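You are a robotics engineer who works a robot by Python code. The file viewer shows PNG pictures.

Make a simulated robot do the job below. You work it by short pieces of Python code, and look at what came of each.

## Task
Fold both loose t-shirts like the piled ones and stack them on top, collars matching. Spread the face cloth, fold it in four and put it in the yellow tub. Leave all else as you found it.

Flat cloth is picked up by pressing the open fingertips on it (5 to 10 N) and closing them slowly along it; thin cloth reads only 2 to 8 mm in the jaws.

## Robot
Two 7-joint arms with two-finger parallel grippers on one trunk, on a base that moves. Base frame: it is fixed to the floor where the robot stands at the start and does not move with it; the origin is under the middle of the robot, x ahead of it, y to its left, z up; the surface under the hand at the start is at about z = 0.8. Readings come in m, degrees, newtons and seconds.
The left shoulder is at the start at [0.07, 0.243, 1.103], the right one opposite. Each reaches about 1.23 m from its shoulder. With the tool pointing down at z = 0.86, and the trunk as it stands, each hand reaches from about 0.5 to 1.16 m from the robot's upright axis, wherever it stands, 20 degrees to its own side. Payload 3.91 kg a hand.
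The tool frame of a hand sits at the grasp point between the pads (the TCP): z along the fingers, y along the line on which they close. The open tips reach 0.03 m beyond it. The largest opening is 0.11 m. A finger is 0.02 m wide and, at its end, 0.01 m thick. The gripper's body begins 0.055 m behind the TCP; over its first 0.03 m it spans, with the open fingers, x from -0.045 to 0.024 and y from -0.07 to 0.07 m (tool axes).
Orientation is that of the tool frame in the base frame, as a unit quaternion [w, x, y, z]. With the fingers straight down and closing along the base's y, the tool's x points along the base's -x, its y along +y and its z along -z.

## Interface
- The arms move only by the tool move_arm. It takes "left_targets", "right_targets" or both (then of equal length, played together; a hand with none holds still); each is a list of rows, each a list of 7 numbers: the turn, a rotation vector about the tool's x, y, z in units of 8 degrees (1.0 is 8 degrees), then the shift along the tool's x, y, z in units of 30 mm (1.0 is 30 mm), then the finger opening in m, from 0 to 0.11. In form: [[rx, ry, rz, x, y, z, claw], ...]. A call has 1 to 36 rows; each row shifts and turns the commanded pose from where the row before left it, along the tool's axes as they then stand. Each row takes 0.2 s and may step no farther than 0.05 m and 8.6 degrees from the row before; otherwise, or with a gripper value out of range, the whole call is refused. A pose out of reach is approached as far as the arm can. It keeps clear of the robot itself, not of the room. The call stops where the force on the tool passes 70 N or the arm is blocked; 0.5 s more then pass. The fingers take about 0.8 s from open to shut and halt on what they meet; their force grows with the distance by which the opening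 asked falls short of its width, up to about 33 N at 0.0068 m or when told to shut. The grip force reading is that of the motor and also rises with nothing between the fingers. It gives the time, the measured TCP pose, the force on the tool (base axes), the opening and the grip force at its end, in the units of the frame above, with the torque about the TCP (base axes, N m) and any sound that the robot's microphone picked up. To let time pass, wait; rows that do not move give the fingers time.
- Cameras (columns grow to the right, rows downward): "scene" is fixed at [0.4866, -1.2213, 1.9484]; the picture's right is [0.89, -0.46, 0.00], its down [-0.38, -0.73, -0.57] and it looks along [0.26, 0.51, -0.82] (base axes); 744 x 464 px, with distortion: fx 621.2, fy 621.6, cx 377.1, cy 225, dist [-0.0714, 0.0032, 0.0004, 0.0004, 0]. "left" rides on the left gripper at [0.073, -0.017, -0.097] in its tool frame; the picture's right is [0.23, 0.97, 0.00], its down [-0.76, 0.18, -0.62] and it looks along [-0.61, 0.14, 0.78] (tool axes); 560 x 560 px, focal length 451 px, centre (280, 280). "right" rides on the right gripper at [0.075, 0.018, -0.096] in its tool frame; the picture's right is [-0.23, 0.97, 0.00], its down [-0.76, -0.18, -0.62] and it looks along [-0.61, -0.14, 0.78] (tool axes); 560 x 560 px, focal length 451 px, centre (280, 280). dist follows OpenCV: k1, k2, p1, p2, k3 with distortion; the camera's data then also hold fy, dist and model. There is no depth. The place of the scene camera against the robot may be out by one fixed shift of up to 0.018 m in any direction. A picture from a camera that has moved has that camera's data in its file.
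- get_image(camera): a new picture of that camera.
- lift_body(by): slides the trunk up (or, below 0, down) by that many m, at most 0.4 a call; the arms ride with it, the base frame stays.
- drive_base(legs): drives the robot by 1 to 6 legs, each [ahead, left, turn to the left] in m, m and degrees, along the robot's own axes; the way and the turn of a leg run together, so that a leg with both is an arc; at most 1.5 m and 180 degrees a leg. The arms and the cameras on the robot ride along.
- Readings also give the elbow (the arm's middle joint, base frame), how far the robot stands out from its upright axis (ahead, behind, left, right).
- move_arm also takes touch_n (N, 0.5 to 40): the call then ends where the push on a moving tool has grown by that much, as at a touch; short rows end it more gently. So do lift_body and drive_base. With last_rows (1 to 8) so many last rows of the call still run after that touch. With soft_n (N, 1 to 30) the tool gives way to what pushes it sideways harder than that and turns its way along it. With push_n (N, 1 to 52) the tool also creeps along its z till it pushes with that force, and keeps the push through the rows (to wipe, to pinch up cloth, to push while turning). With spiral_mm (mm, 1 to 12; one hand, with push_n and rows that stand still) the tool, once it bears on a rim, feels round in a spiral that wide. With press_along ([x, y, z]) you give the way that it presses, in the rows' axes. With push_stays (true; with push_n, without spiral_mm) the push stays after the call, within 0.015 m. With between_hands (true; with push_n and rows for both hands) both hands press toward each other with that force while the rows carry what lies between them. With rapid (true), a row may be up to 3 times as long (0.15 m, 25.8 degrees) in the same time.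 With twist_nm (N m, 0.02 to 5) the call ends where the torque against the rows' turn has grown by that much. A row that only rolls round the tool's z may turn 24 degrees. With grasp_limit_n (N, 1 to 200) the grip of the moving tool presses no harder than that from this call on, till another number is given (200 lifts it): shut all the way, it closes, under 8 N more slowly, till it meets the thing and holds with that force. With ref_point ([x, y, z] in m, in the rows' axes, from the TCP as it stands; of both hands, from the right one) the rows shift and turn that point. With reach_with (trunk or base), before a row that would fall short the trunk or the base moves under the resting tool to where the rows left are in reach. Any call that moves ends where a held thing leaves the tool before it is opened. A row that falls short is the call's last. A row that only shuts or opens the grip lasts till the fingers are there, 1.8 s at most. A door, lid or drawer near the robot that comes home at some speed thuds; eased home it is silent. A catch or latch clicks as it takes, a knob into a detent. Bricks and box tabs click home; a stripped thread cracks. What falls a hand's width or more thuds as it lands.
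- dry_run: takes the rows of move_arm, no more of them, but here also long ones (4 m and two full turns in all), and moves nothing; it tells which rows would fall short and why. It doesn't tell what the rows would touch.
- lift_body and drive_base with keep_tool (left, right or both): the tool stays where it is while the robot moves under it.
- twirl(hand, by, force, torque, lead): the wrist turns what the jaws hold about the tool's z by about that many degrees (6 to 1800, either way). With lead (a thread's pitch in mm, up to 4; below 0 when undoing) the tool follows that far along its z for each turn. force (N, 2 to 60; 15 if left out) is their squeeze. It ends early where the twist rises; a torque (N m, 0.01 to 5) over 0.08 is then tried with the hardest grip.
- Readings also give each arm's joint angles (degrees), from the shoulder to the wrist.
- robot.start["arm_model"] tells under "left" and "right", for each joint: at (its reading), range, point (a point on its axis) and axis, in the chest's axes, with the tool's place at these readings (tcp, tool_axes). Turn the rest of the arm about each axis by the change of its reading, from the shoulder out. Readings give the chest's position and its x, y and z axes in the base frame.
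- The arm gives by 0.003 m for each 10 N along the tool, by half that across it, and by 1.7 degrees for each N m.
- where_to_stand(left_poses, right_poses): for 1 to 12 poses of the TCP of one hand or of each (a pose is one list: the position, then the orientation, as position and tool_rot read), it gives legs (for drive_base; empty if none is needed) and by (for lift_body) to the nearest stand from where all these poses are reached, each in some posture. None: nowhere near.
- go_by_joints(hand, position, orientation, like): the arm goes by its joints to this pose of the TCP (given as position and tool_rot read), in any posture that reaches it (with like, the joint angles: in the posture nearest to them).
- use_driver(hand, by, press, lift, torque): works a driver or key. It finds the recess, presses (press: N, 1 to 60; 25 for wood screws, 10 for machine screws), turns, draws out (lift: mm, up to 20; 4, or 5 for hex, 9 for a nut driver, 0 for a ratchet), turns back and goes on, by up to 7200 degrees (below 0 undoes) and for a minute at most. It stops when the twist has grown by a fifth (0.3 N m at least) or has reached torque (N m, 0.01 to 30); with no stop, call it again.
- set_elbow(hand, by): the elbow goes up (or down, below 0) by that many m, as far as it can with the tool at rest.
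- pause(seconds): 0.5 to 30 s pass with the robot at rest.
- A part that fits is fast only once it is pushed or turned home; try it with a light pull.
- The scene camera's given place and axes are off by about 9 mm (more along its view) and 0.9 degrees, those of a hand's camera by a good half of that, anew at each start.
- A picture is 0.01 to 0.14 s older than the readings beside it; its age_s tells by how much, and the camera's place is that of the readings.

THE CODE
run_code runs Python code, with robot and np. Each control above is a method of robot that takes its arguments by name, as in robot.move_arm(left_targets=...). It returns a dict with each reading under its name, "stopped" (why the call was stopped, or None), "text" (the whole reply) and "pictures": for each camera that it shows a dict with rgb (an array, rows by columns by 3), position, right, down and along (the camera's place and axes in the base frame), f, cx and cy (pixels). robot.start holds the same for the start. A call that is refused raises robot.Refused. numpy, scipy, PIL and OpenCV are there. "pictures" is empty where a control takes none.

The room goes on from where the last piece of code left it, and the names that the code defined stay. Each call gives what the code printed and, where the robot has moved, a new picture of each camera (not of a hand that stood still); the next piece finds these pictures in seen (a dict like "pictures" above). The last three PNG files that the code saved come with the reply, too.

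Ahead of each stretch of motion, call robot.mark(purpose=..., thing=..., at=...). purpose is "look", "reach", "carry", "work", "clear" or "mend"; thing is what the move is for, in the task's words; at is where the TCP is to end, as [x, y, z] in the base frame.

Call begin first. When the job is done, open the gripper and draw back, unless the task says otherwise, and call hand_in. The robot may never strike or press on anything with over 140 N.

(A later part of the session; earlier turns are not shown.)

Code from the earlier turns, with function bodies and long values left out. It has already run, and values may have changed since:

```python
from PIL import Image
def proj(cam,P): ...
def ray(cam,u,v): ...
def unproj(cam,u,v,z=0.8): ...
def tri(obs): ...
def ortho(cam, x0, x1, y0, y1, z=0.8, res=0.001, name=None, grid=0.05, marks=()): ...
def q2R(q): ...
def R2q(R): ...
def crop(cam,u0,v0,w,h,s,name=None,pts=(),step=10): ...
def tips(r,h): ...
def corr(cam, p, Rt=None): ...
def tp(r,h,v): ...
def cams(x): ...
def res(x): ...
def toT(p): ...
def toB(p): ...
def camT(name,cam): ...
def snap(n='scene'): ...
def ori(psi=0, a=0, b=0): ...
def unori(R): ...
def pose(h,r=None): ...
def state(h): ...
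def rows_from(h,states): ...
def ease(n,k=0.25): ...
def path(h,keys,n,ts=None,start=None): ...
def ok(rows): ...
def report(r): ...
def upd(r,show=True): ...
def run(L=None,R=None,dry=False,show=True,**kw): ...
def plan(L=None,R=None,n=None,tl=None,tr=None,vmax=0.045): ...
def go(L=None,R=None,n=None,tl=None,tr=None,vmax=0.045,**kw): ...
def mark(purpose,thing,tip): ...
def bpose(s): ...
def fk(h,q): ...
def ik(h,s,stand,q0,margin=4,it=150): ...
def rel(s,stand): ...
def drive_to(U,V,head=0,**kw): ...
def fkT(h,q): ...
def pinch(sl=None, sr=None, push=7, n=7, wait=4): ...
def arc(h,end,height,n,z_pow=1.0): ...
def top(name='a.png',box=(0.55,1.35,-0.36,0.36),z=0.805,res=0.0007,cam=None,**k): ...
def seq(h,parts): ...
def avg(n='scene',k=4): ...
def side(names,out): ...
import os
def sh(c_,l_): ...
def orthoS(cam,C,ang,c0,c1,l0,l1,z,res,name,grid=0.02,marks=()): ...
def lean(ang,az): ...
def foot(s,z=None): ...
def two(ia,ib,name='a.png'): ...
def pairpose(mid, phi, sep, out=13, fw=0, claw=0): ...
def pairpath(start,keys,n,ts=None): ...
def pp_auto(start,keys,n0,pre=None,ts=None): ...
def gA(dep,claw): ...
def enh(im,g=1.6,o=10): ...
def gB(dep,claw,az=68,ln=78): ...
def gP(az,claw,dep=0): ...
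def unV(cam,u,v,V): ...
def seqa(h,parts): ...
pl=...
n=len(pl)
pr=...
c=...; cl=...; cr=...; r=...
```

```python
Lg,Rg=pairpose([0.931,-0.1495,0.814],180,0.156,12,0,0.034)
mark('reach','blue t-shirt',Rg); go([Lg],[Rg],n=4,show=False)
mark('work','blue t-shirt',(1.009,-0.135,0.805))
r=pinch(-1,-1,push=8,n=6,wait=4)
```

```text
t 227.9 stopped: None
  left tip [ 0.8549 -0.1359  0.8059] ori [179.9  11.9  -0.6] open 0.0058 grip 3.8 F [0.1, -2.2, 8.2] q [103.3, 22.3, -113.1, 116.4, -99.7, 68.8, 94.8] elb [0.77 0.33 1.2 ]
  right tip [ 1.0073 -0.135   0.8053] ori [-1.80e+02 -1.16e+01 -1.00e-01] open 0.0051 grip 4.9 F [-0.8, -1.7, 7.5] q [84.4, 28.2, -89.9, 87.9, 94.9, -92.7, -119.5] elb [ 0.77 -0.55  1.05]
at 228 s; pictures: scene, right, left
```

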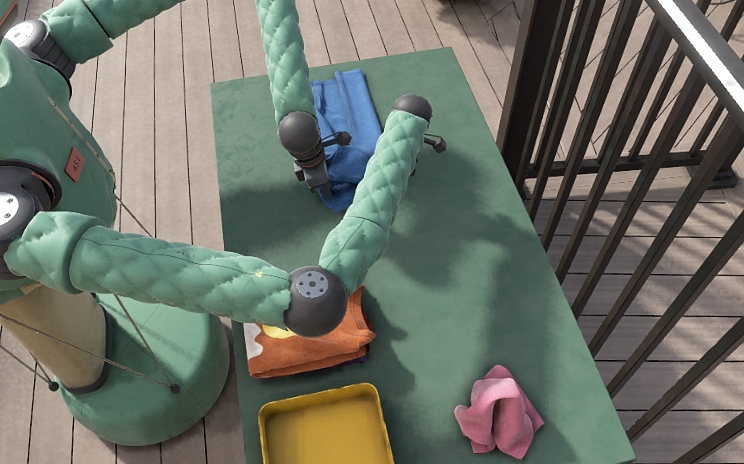

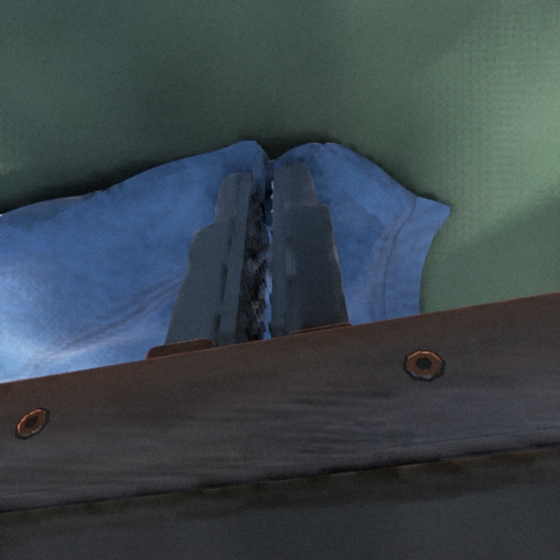

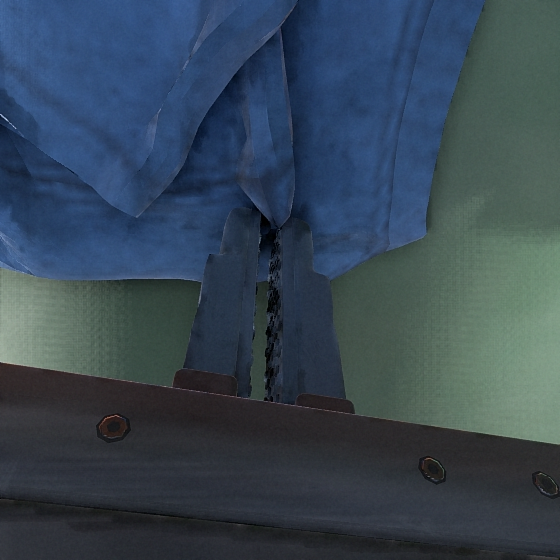

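```python
PS=[0.931,-0.1355,0.8055,180,0.1525,12,0,0]
k=[[0.931,-0.125,0.87,180,0.156,12,0,0],[0.93,-0.09,1.05,176,0.168,13,0,0],[0.92,-0.13,1.25,155,0.175,13,8,0],[0.88,-0.30,1.335,115,0.177,13,12,0],[0.835,-0.466,1.325,90,0.177,13,12,0]]
pl,pr=pp_auto(PS,k,32); r=run(pl,pr,dry=True)
if 'every row' in r['text']:
    mark('carry','blue t-shirt',pl[-1]); r=run(pl,pr); PS=k[-1]
    c=avg(); ortho(c,0.6,1.05,-0.64,-0.25,z=0.91,res=0.0005,name='a.png');
```

```text
every row is in reach
t 236.5 stopped: None
  left tip [ 0.8356 -0.3807  1.3196] ori [ 88.9  11.9 -12.5] open 0.002 grip 33.0 F [0.1, 0.0, -0.2] q [122.1, 2.8, -79.9, 83.5, -69.9, 90.2, -5.9] elb [0.72 0.14 1.4 ]
  right tip [ 0.833  -0.5556  1.3198] ori [91.3 11.7 13.2] open 0.0034 grip 33.0 F [-0.2, 0.0, -0.7] q [126.6, 70.7, -85.3, 101.4, 115.5, -107.4, -50.8] elb [ 0.45 -0.83  1.23]
at 237 s; pictures: scene, right, left, a.png
```

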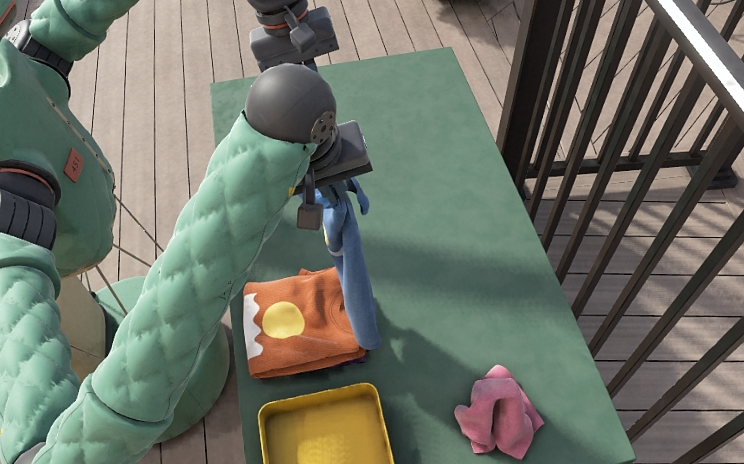

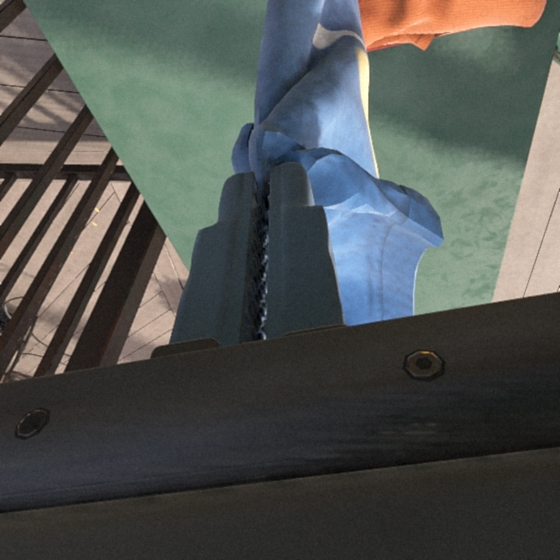

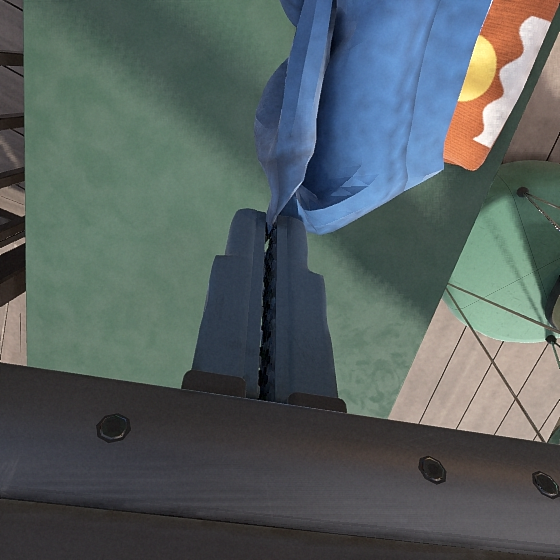

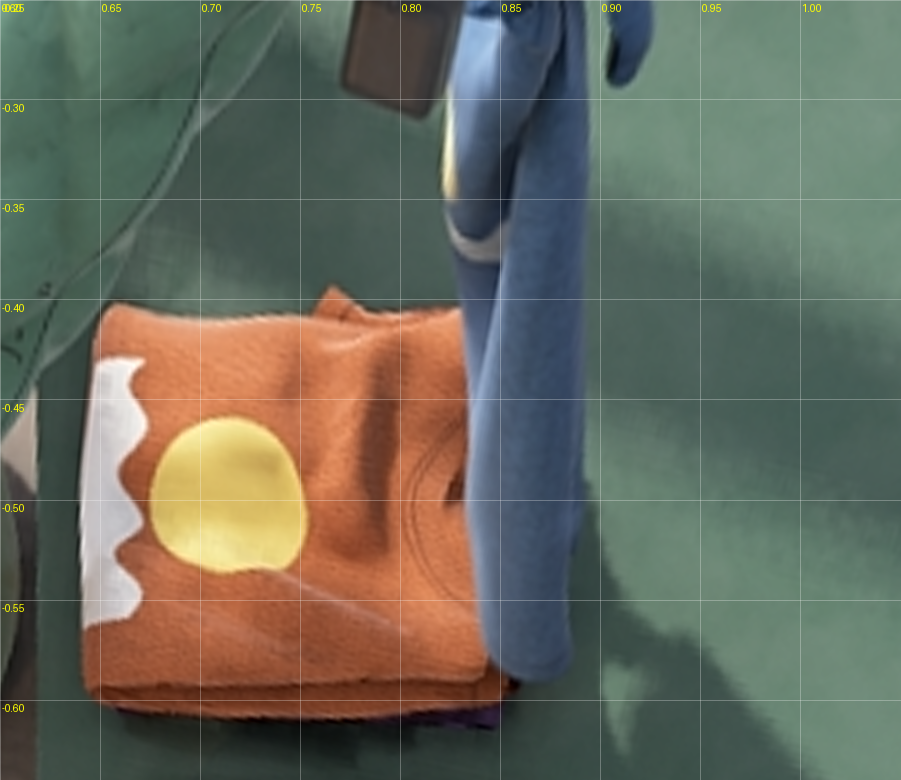

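```python
k=[[0.832,-0.461,1.295,90,0.173,13,10,0],[0.802,-0.46,1.26,90,0.173,13,8,0],[0.72,-0.46,1.198,90,0.173,13,5,0]]
pl,pr=pairpath(PS,k,12)
mark('work','blue t-shirt',pl[-1]); r=run(pl,pr); PS=k[-1]
c=avg(); ortho(c,0.55,1.05,-0.66,-0.2,z=0.87,res=0.0005,name='a.png');
```

```text
t 239.8 stopped: None
  left tip [ 0.7203 -0.3735  1.1976] ori [ 89.1   4.7 -13. ] open 0.002 grip 33.1 F [0.1, -0.2, 0.3] q [117.2, 5.5, -81.0, 102.4, -68.1, 82.8, 8.8] elb [0.75 0.17 1.36]
  right tip [ 0.7205 -0.546   1.1985] ori [90.6  5.  13.3] open 0.0034 grip 32.7 F [-0.1, -0.5, 0.1] q [122.6, 83.5, -85.7, 120.0, 120.0, -105.9, -44.5] elb [ 0.36 -0.87  1.16]
at 240 s; pictures: scene, right, left, a.png
```

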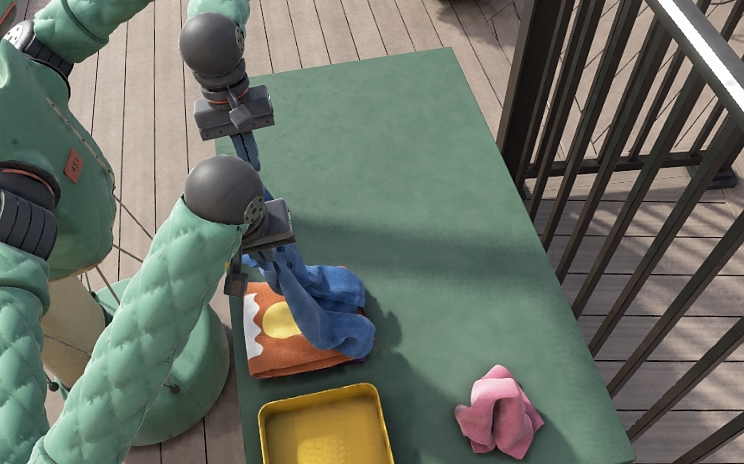

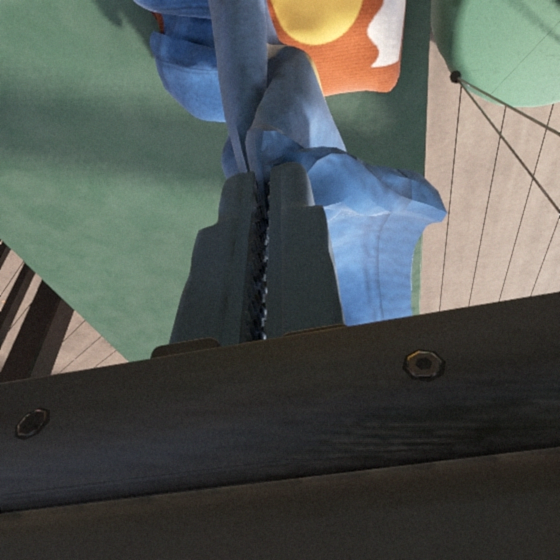

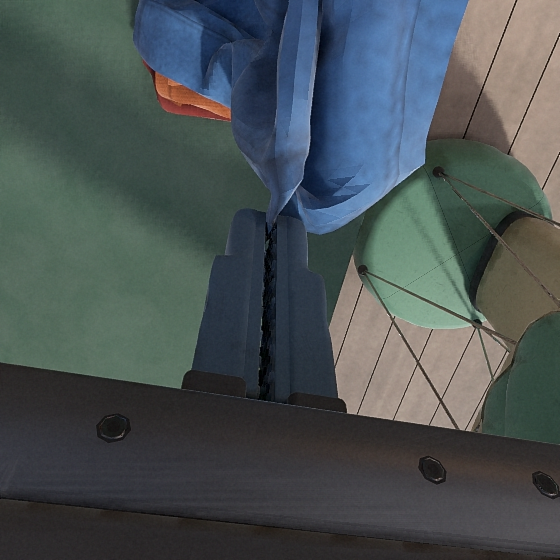

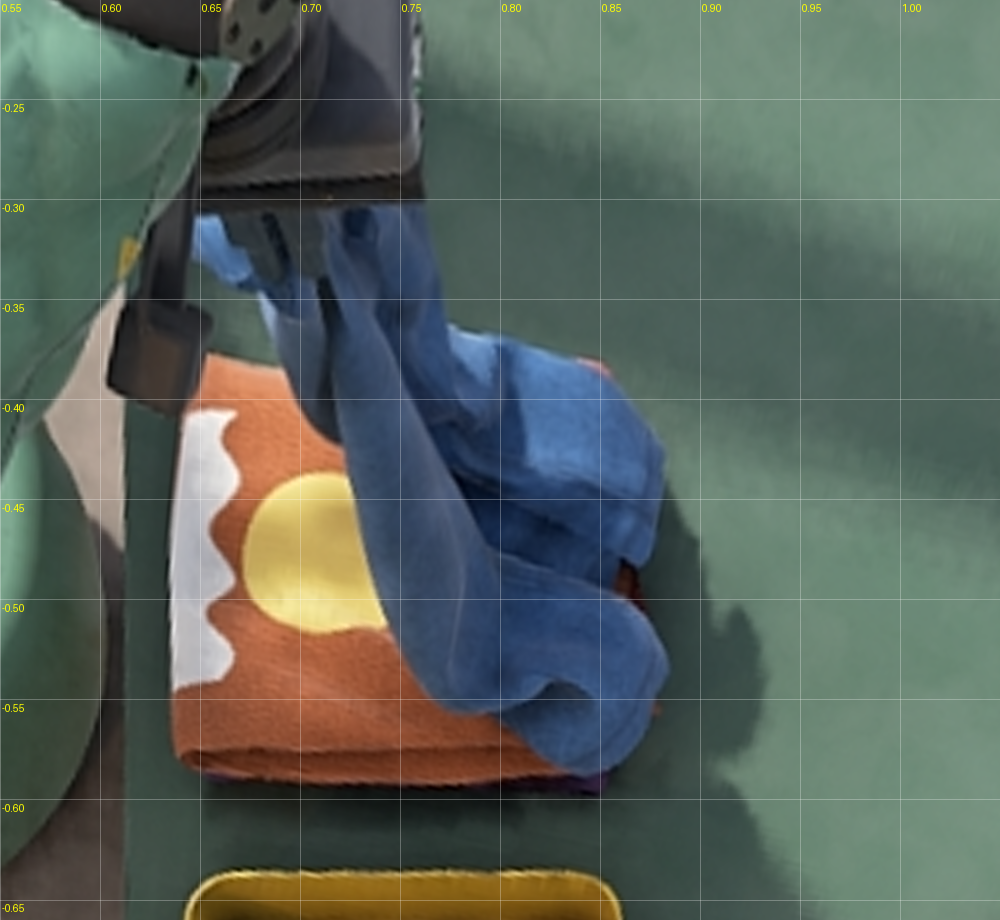

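```python
k=[[0.65,-0.463,1.135,90,0.173,13,0,0],[0.598,-0.465,1.078,90,0.173,13,-5,0]]
pl,pr=pairpath(PS,k,8)
r=run(pl,pr,dry=True)
if 'every row' in r['text']:
    mark('work','blue t-shirt',pl[-1]); r=run(pl,pr); PS=k[-1]
    c=avg(); ortho(c,0.5,1.0,-0.66,-0.2,z=0.87,res=0.0005,name='a.png');
```

```text
every row is in reach
t 243.1 stopped: None
  left tip [ 0.5979 -0.3792  1.0777] ori [ 90.7  -4.8 -13.2] open 0.002 grip 33.0 F [0.3, -0.3, 0.2] q [111.4, 2.9, -83.9, 115.6, -68.5, 73.1, 23.3] elb [0.77 0.14 1.3 ]
  right tip [ 0.5977 -0.5523  1.0777] ori [89.4 -5.1 13.1] open 0.0034 grip 33.2 F [0.0, -0.5, -0.1] q [121.9, 97.7, -92.3, 134.7, 122.4, -107.7, -42.9] elb [ 0.25 -0.88  1.08]
at 243 s; pictures: scene, right, left, a.png
```

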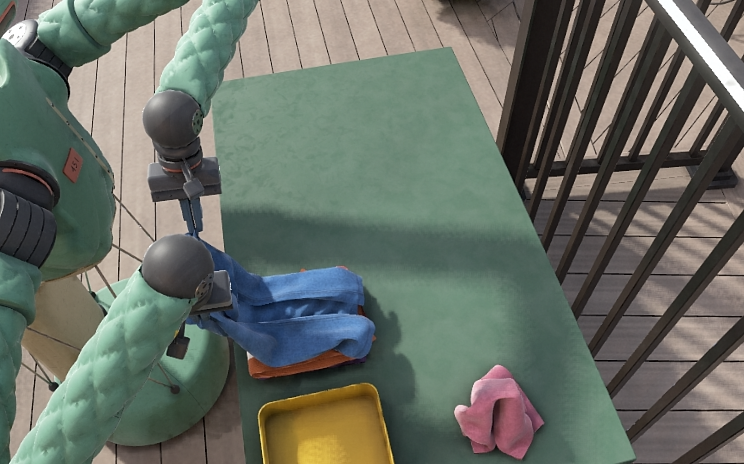

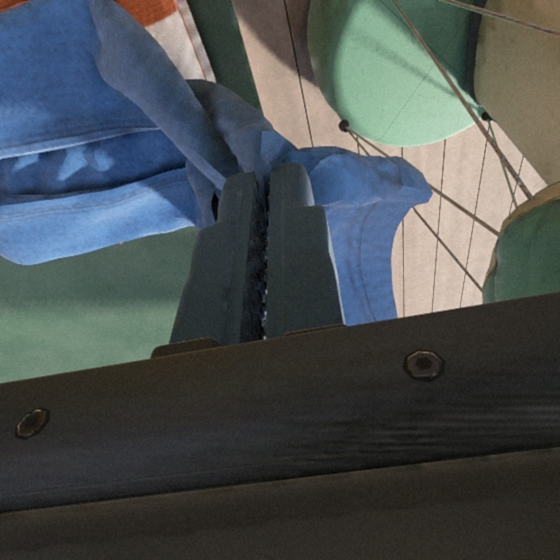

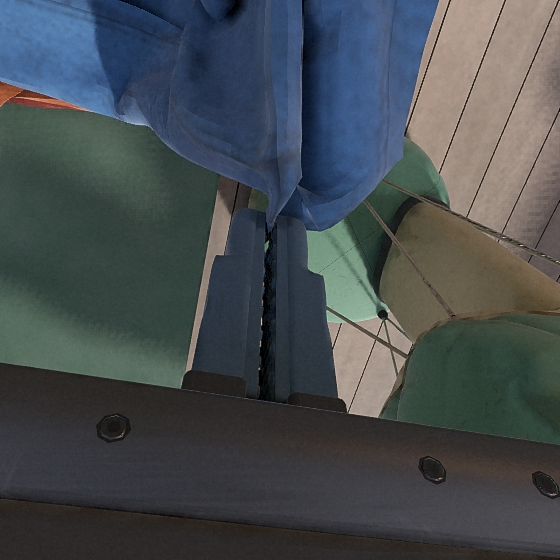

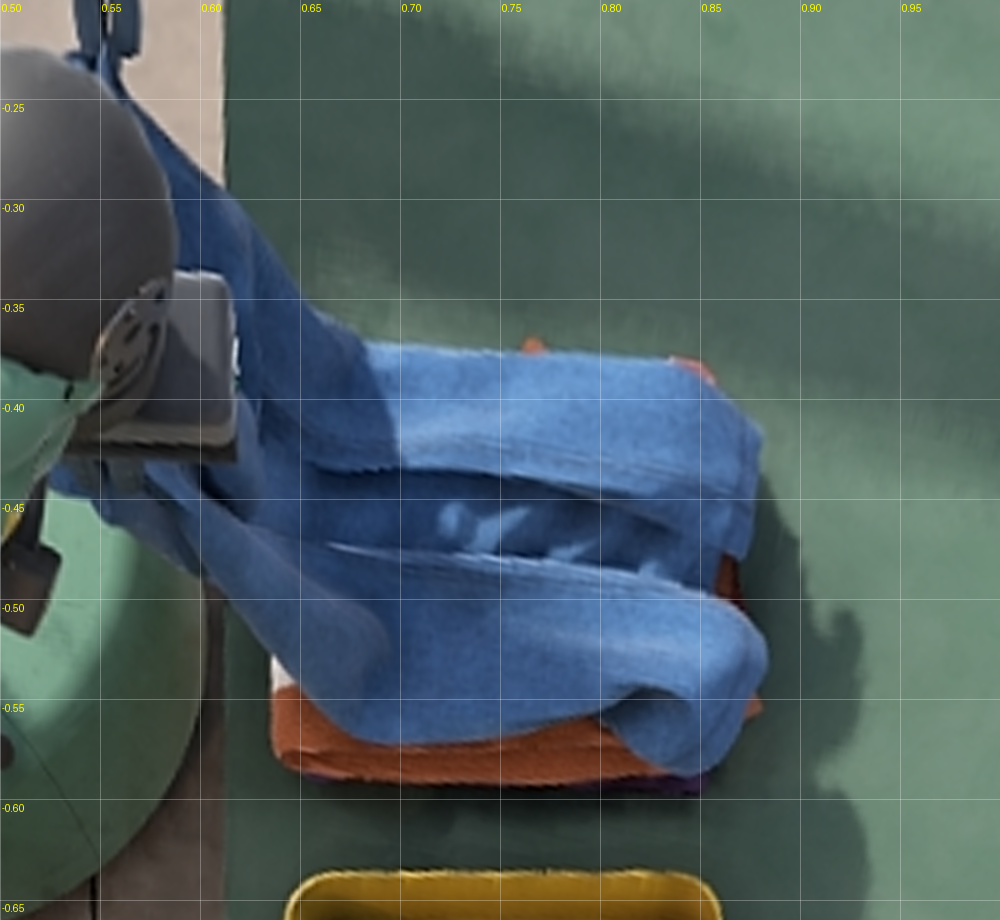

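```python
k=[[0.572,-0.466,1.082,90,0.173,13,-6,0]]
p1=pairpath(PS,k,3)
k2=[[0.675,-0.467,1.06,90,0.173,13,-14,0],[0.76,-0.468,0.995,90,0.173,13,-27,0],[0.808,-0.468,0.925,90,0.173,12,-40,0]]
pl,pr=pp_auto(k[-1],k2,14,pre=p1)
r=run(pl,pr,dry=True)
if 'every row' in r['text']:
    mark('work','blue t-shirt',pl[-1]); r=run(pl,pr); PS=k2[-1]
    c=avg(); ortho(c,0.5,1.0,-0.66,-0.2,z=0.885,res=0.0005,name='a.png');
```

```text
every row is in reach
t 247.5 stopped: None
  left tip [ 0.8071 -0.3814  0.9251] ori [ 94.7 -39.3 -13.2] open 0.002 grip 32.7 F [-0.1, -0.4, 0.2] q [87.5, 3.1, -87.6, 83.2, -52.0, 86.3, -6.8] elb [0.81 0.15 1.08]
  right tip [ 0.8085 -0.5549  0.9259] ori [ 85.6 -39.3  12.5] open 0.0034 grip 32.5 F [-0.3, 0.1, -0.2] q [103.7, 69.6, -107.9, 101.4, 125.8, -110.3, -49.8] elb [ 0.5  -0.83  1.14]
at 248 s; pictures: scene, right, left, a.png
```

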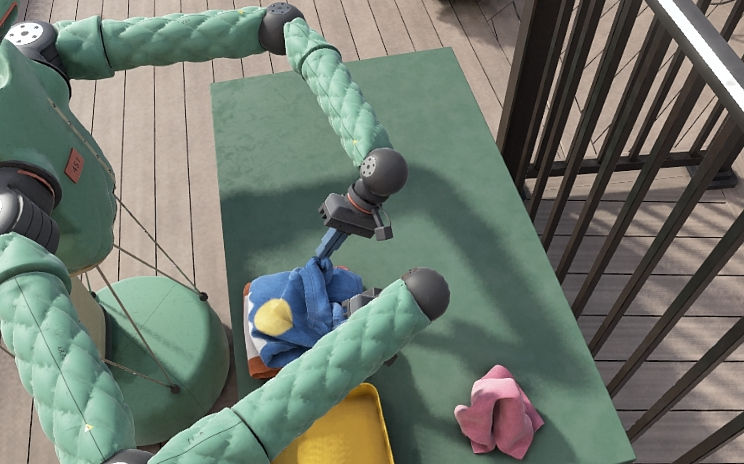

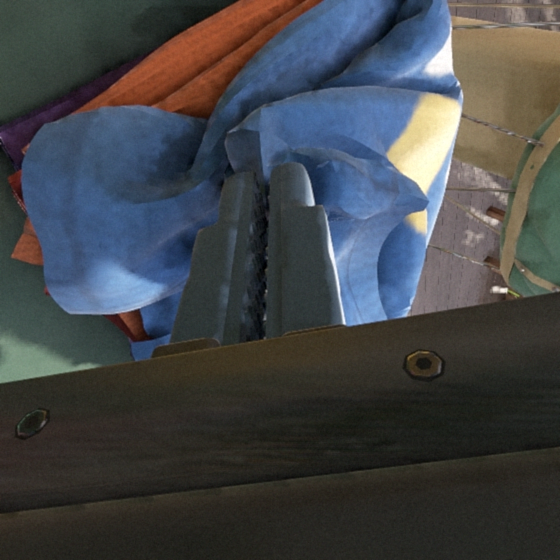

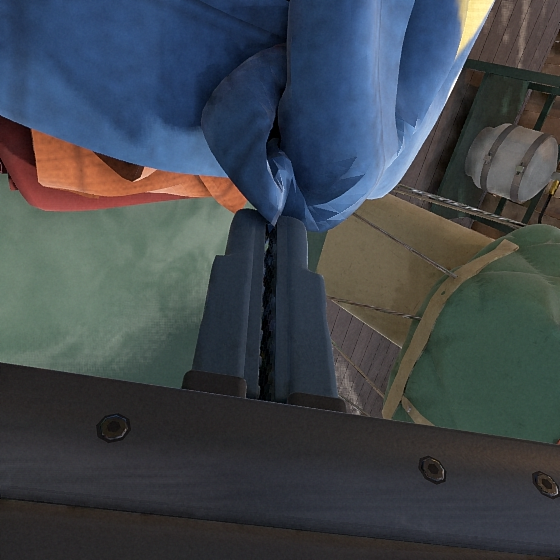

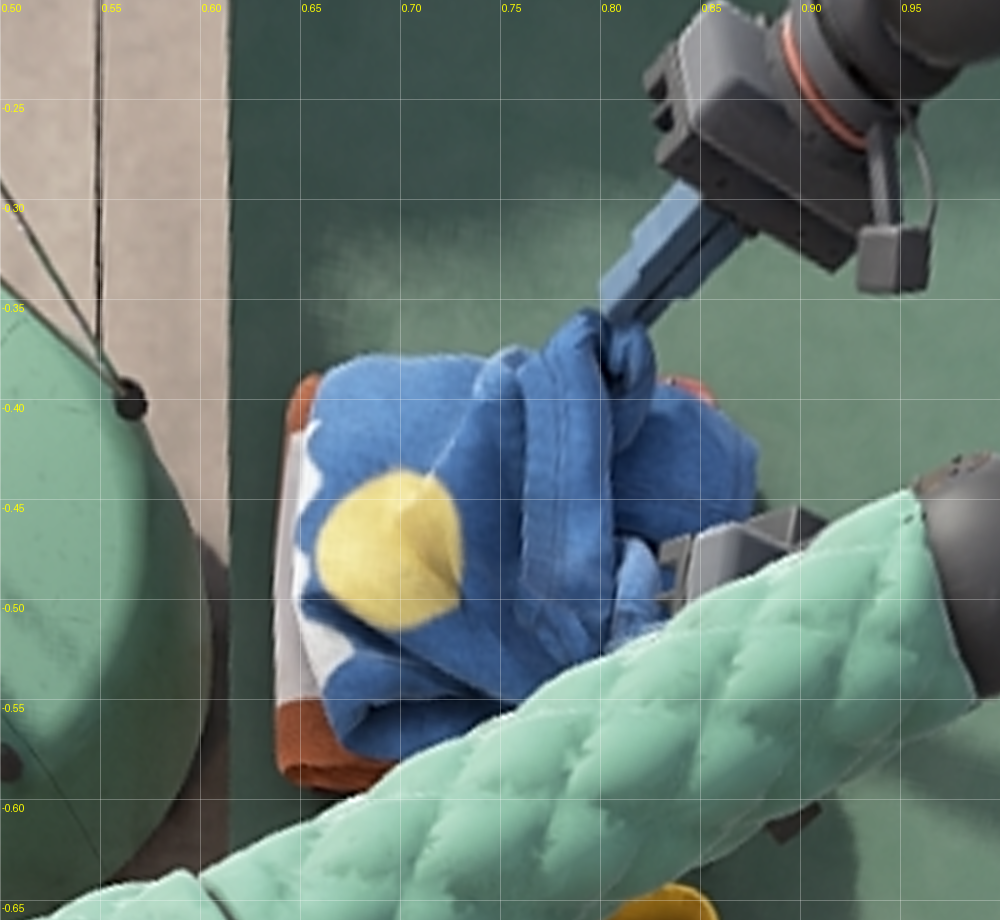

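```python
k=[[0.812,-0.468,0.922,90,0.18,9,-66,0]]
pl,pr=pairpath(PS,k,7); r=run(pl,pr,dry=True)
if 'every row' in r['text']:
    mark('work','blue t-shirt',pl[-1]); r=run(pl,pr); PS=k[-1]
    c=avg(); crop(c,235,240,150,150,7,'a.png');
```

```text
every row is in reach
t 250.5 stopped: None
  left tip [ 0.8118 -0.3777  0.9218] ori [ 95.4 -65.6 -11.1] open 0.002 grip 33.0 F [0.2, -0.3, 0.1] q [79.9, -0.6, -85.2, 70.8, -35.1, 99.9, -7.3] elb [0.8  0.11 1.01]
  right tip [ 0.8113 -0.5577  0.9212] ori [ 84.3 -63.8  11.7] open 0.0034 grip 33.1 F [-0.3, -0.3, -0.2] q [121.2, 53.0, -146.1, 92.1, 145.5, -115.2, -60.5] elb [ 0.59 -0.75  1.25]
at 251 s; pictures: scene, right, left, a.png
```

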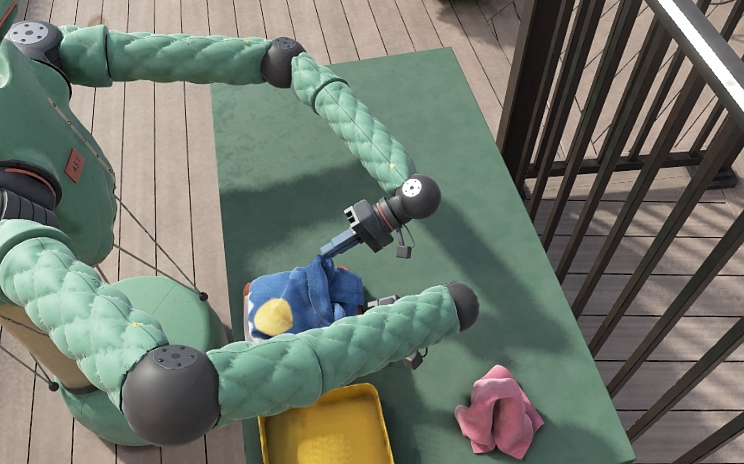

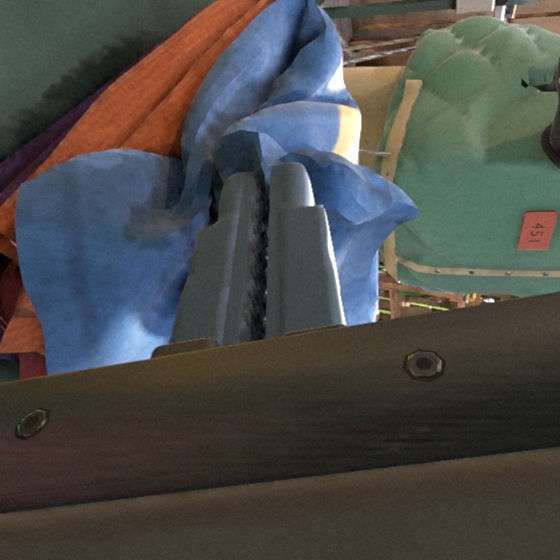

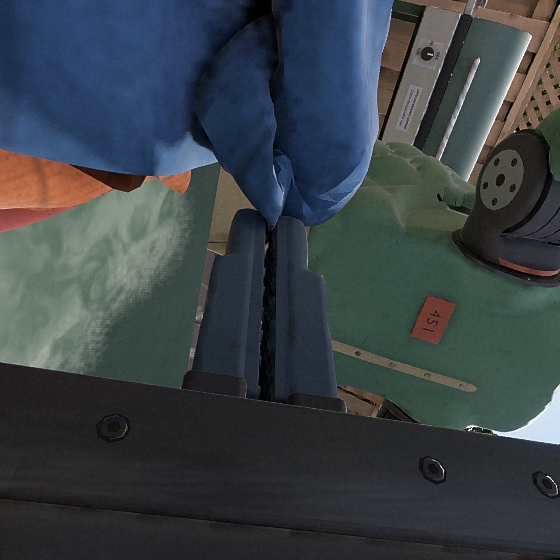

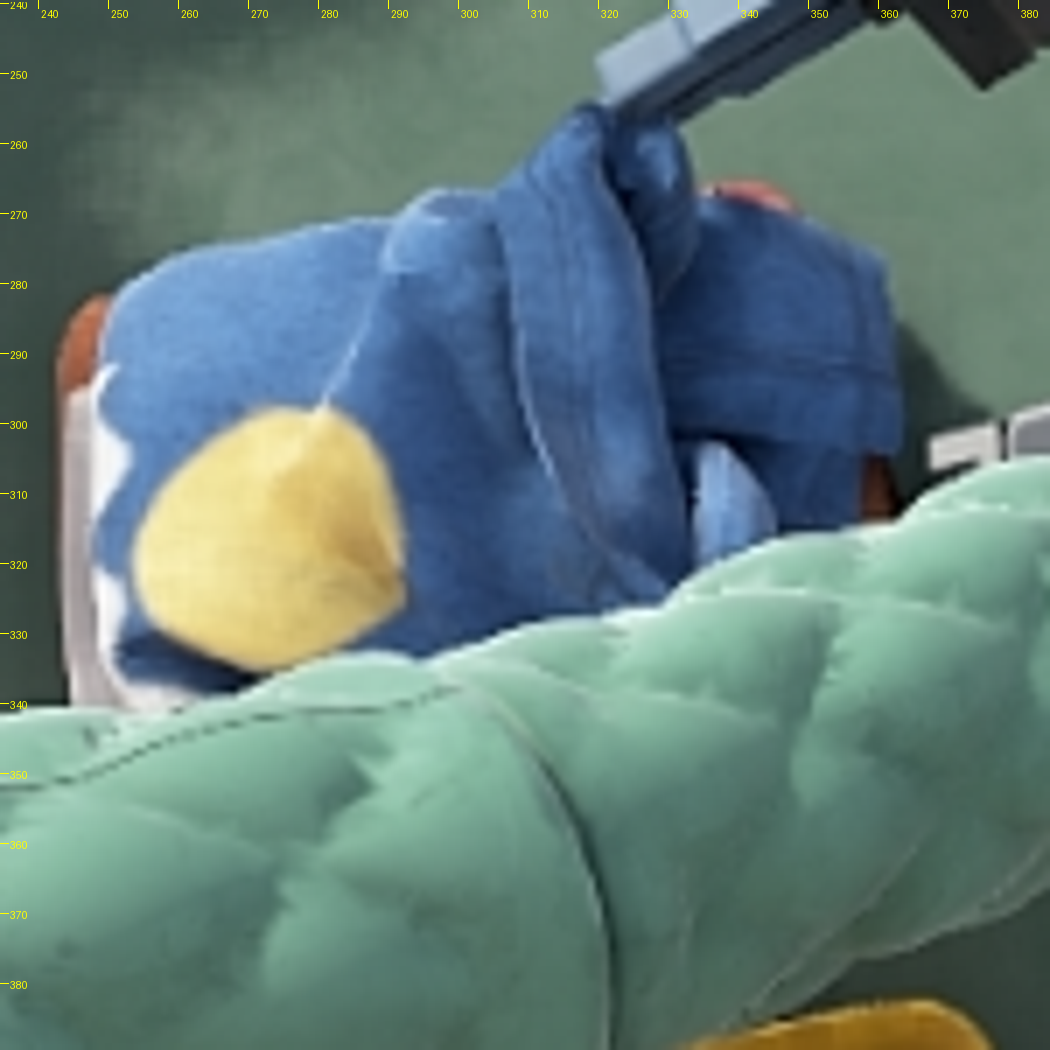

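```python
P0=[0.813,-0.468,0.918,90,0.18,9,-62,0.018]
pl1,pr1=pairpath(PS,[P0],3); pl1[:,6]=0.018;pr1[:,6]=0.018
k=[[0.86,-0.468,0.93,90,0.21,9,-55,0.018],[0.865,-0.468,0.97,90,0.23,12,-30,0.025],[0.78,-0.468,1.0,90,0.22,13,0,0.035]]
pl,pr=pp_auto(P0,k,13,pre=(pl1,pr1),ts=[.25,.6,1]); r=run(pl,pr,dry=True)
if 'every row' in r['text']:
    mark('clear','blue t-shirt',pl[-1]); r=run(pl,pr); PS=k[-1]
    cr=avg('right',4);cl=avg('left',4);c=avg()
    ortho(cr,0.58,0.95,-0.62,-0.3,z=0.895,res=0.0005,name='a.png');ortho(cl,0.58,0.95,-0.62,-0.3,z=0.89,res=0.0005,name='b2.png');side(['a.png','b2.png'],'a.png');os.remove('b2.png')
```

```text
every row is in reach
t 256.8 stopped: None
  left tip [ 0.7798 -0.3587  0.9995] ori [ 90.2  -0.  -13.1] open 0.036 grip 0.1 F [0.2, -0.2, 0.5] q [104.1, 7.7, -91.3, 105.1, -78.0, 74.1, 6.6] elb [0.79 0.19 1.23]
  right tip [ 0.7794 -0.5769  1.0004] ori [89.8  0.  13. ] open 0.0333 grip 0.1 F [-0.1, -0.4, -0.3] q [130.4, 85.9, -118.6, 119.4, 108.8, -91.2, -54.7] elb [ 0.35 -0.87  1.14]
at 257 s; pictures: scene, right, left, a.png
```

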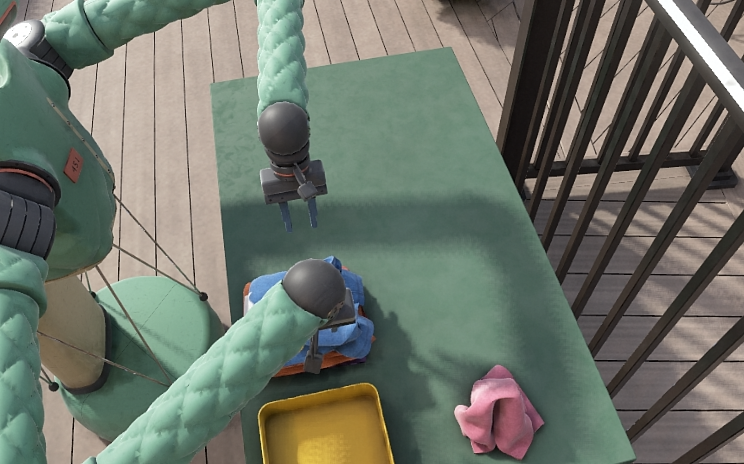

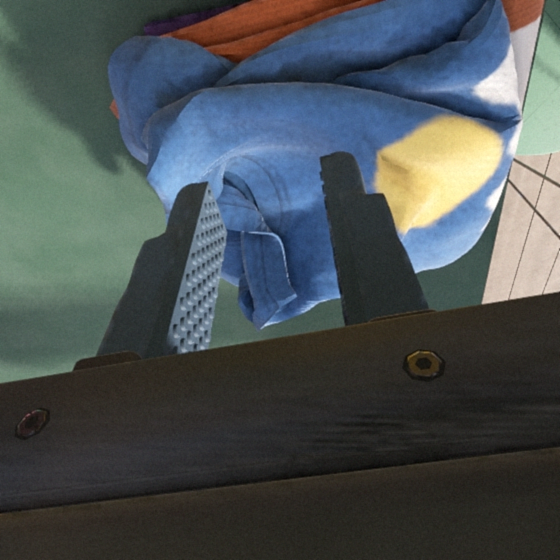

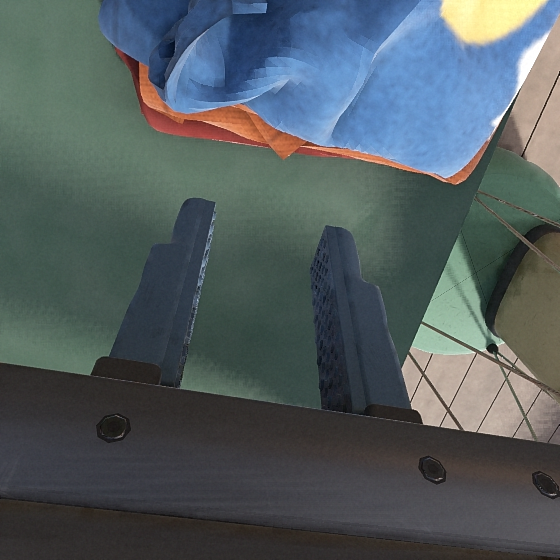

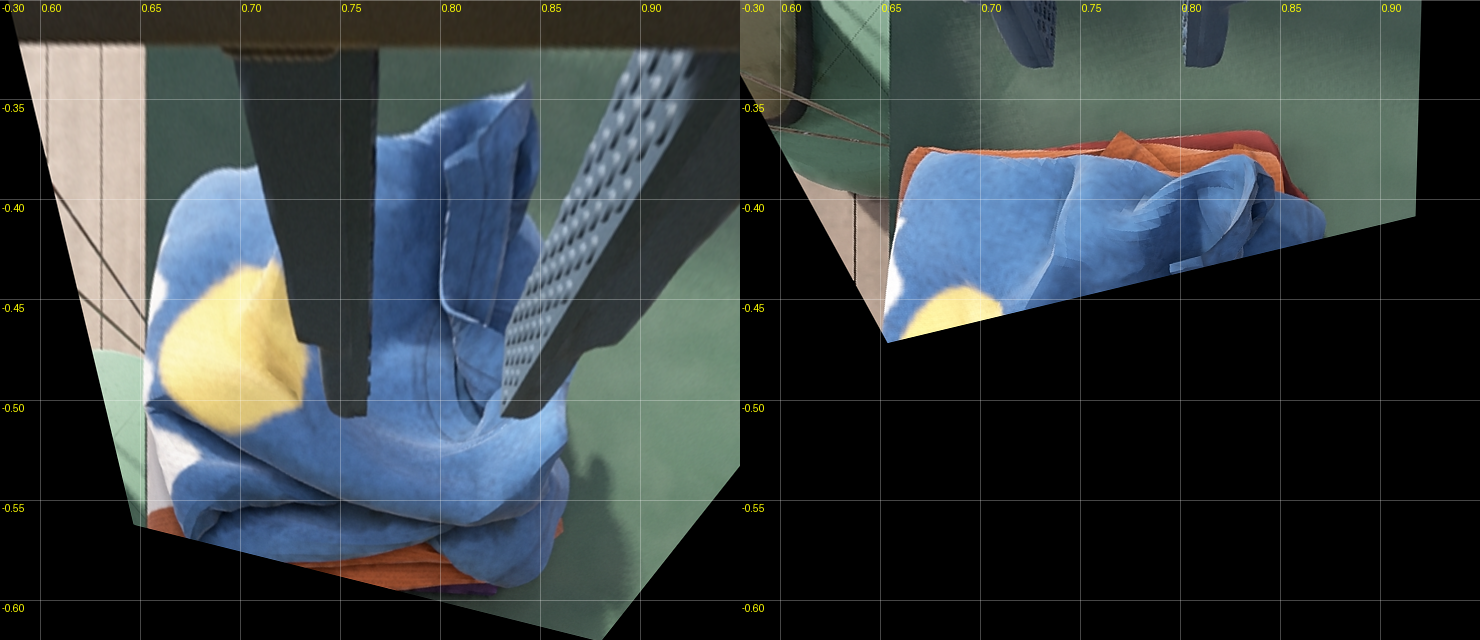

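```python
cr_a,cl_a=cr,cl
Rk=[(0.93,-0.60,0.98,140)+tuple(lean(30,125))+(0.04,)]
Lk=[(0.80,-0.40,0.985,90,0,-5,0.035)]
r=go(R=Rk,dry=True)
if 'every row' in r['text']:
    mark('mend','blue t-shirt',Rk[-1]); r=go(R=Rk); cr=avg('right',4); c=avg(k=6); enh(crop(c,235,240,150,150,7),1.15,5).save('a.png'); enh(crop(cr,0,0,560,380,2.6,step=20),1.15,5).save('b.png')
```

```text
every row is in reach
t 258.9 stopped: None
  left tip [ 0.7796 -0.3583  1.0002] ori [ 90.2  -0.1 -13. ] open 0.036 grip 0.1 F [-0.1, -0.5, 0.3] q [104.2, 7.7, -91.2, 105.2, -78.0, 74.2, 6.7] elb [0.79 0.19 1.23]
  right tip [ 0.9304 -0.6004  0.9799] ori [139.9 -17.3  24.4] open 0.0394 grip 0.0 F [-0.1, -0.6, 0.1] q [117.9, 66.6, -120.0, 88.1, 129.4, -94.6, -120.9] elb [ 0.5  -0.82  1.2 ]
at 259 s; pictures: scene, right, a.png, b.png
```

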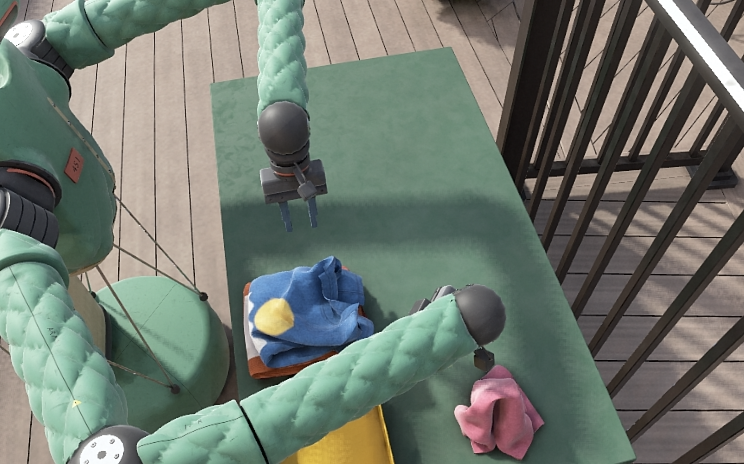

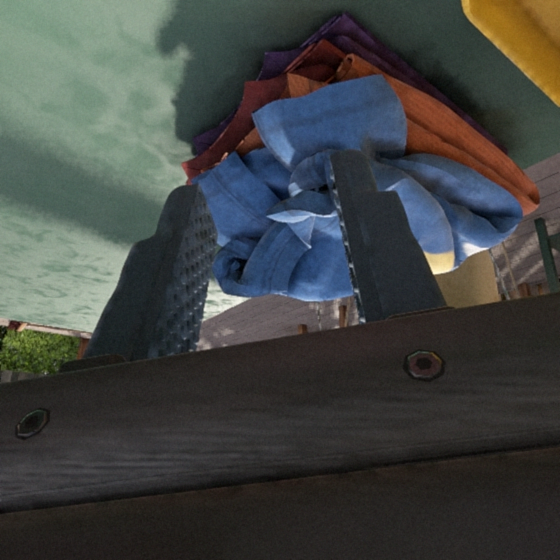

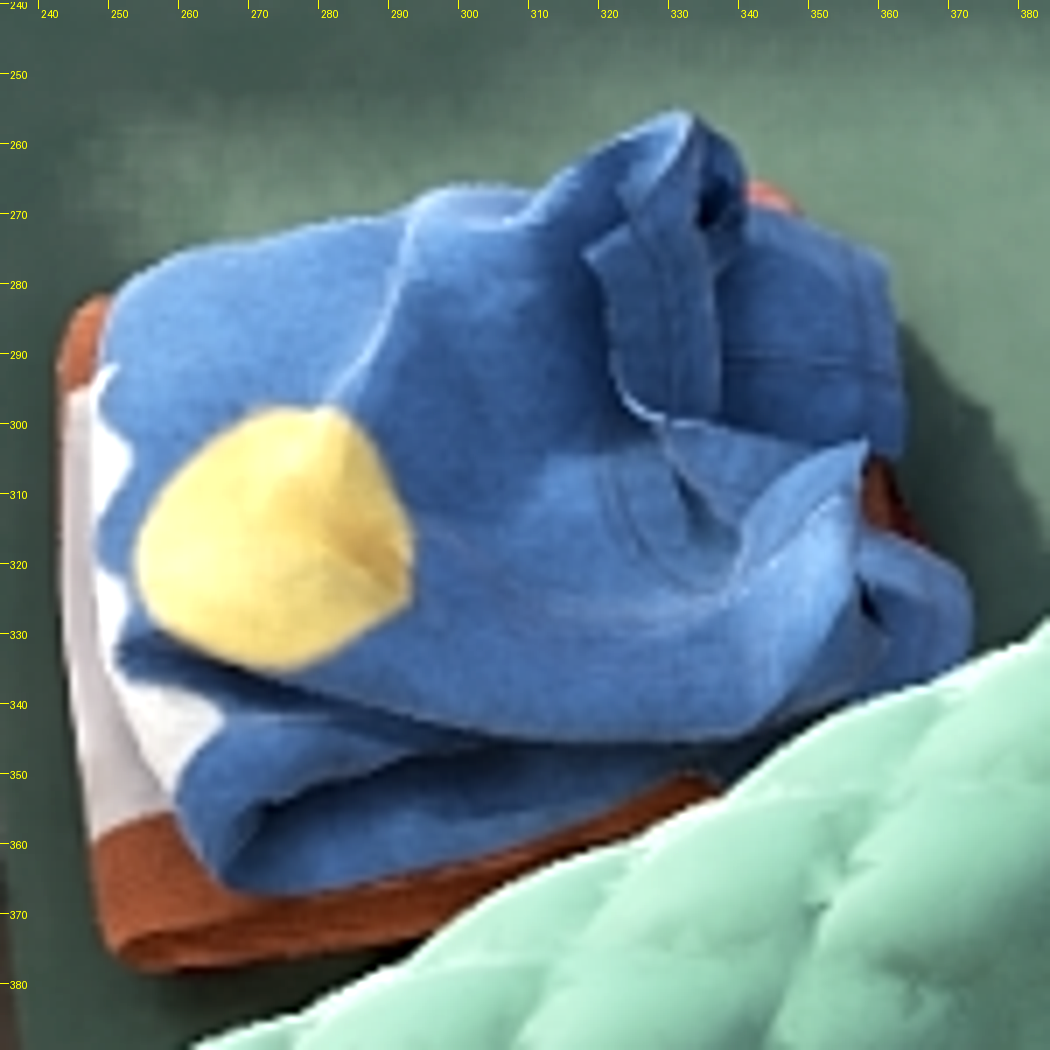

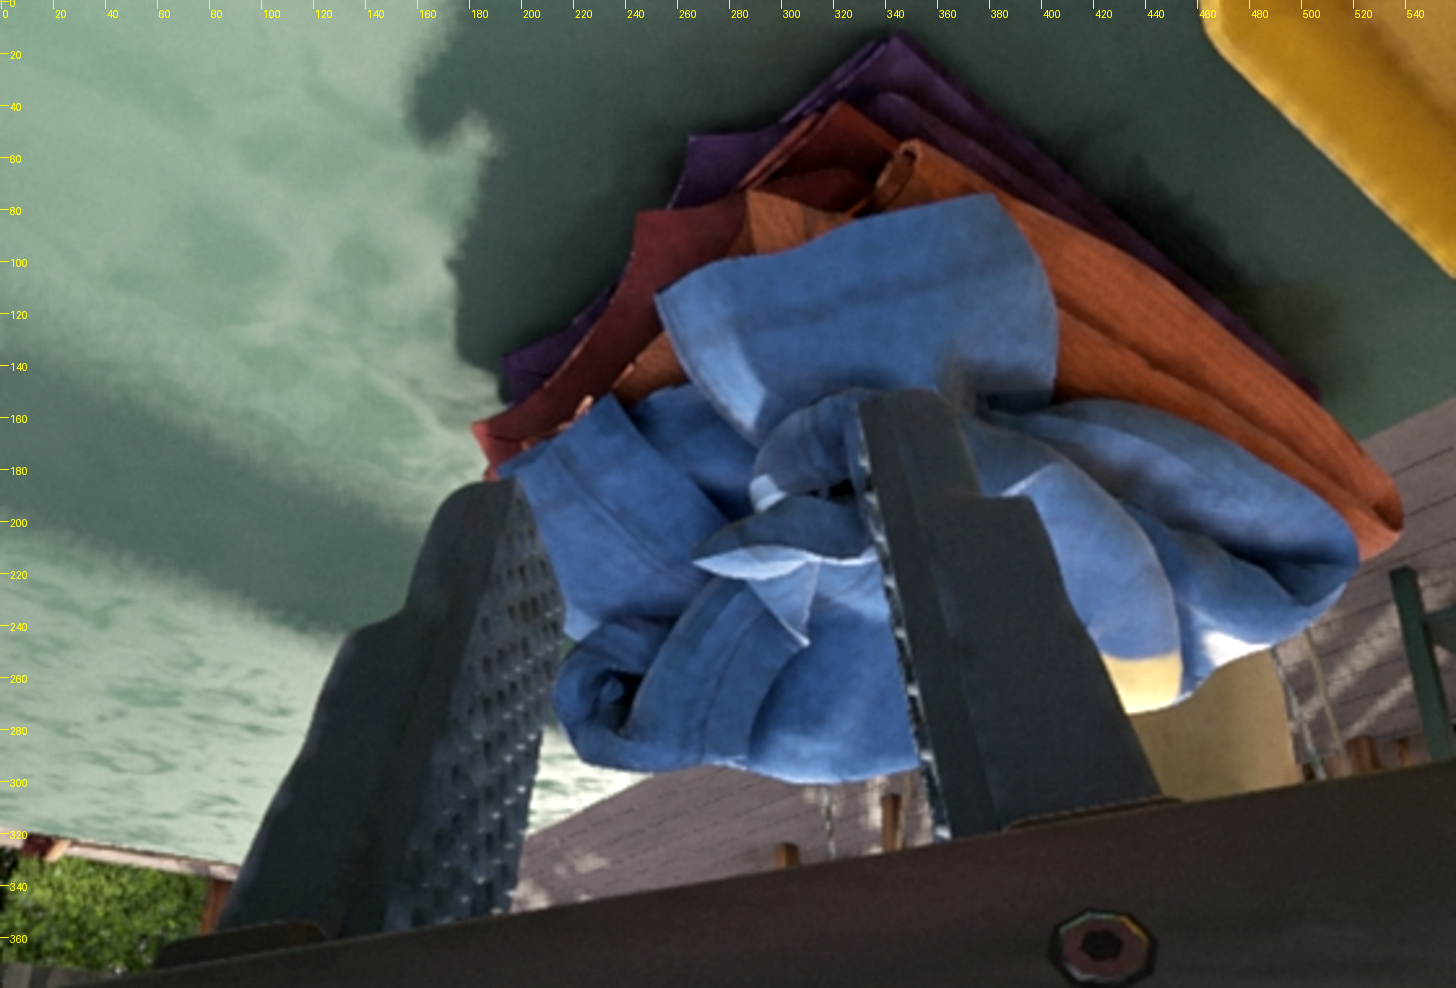

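```python
c=avg('scene',4); cl=avg('left',3); cr=avg('right',3)
Image.fromarray(c['rgb']).resize((1488,928),Image.BICUBIC).save('a.png')
two(Image.fromarray(cl['rgb']).resize((840,840)),Image.fromarray(cr['rgb']).resize((840,840)),'b.png')
two(Image.fromarray(cl_a['rgb']).resize((840,840)),Image.fromarray(cr_a['rgb']).resize((840,840)),'c.png')
print(state('left'),state('right'))
```

```text
[ 7.79644203e-01 -3.58278392e-01  1.00016367e+00  9.01816929e+01
 -5.90345958e-02 -1.29554419e+01  3.50000000e-02] [ 9.30385865e-01 -6.00391690e-01  9.79885198e-01  1.39898074e+02
 -1.72838548e+01  2.43612093e+01  4.00000000e-02]
at 259 s; pictures: a.png, b.png, c.png
```

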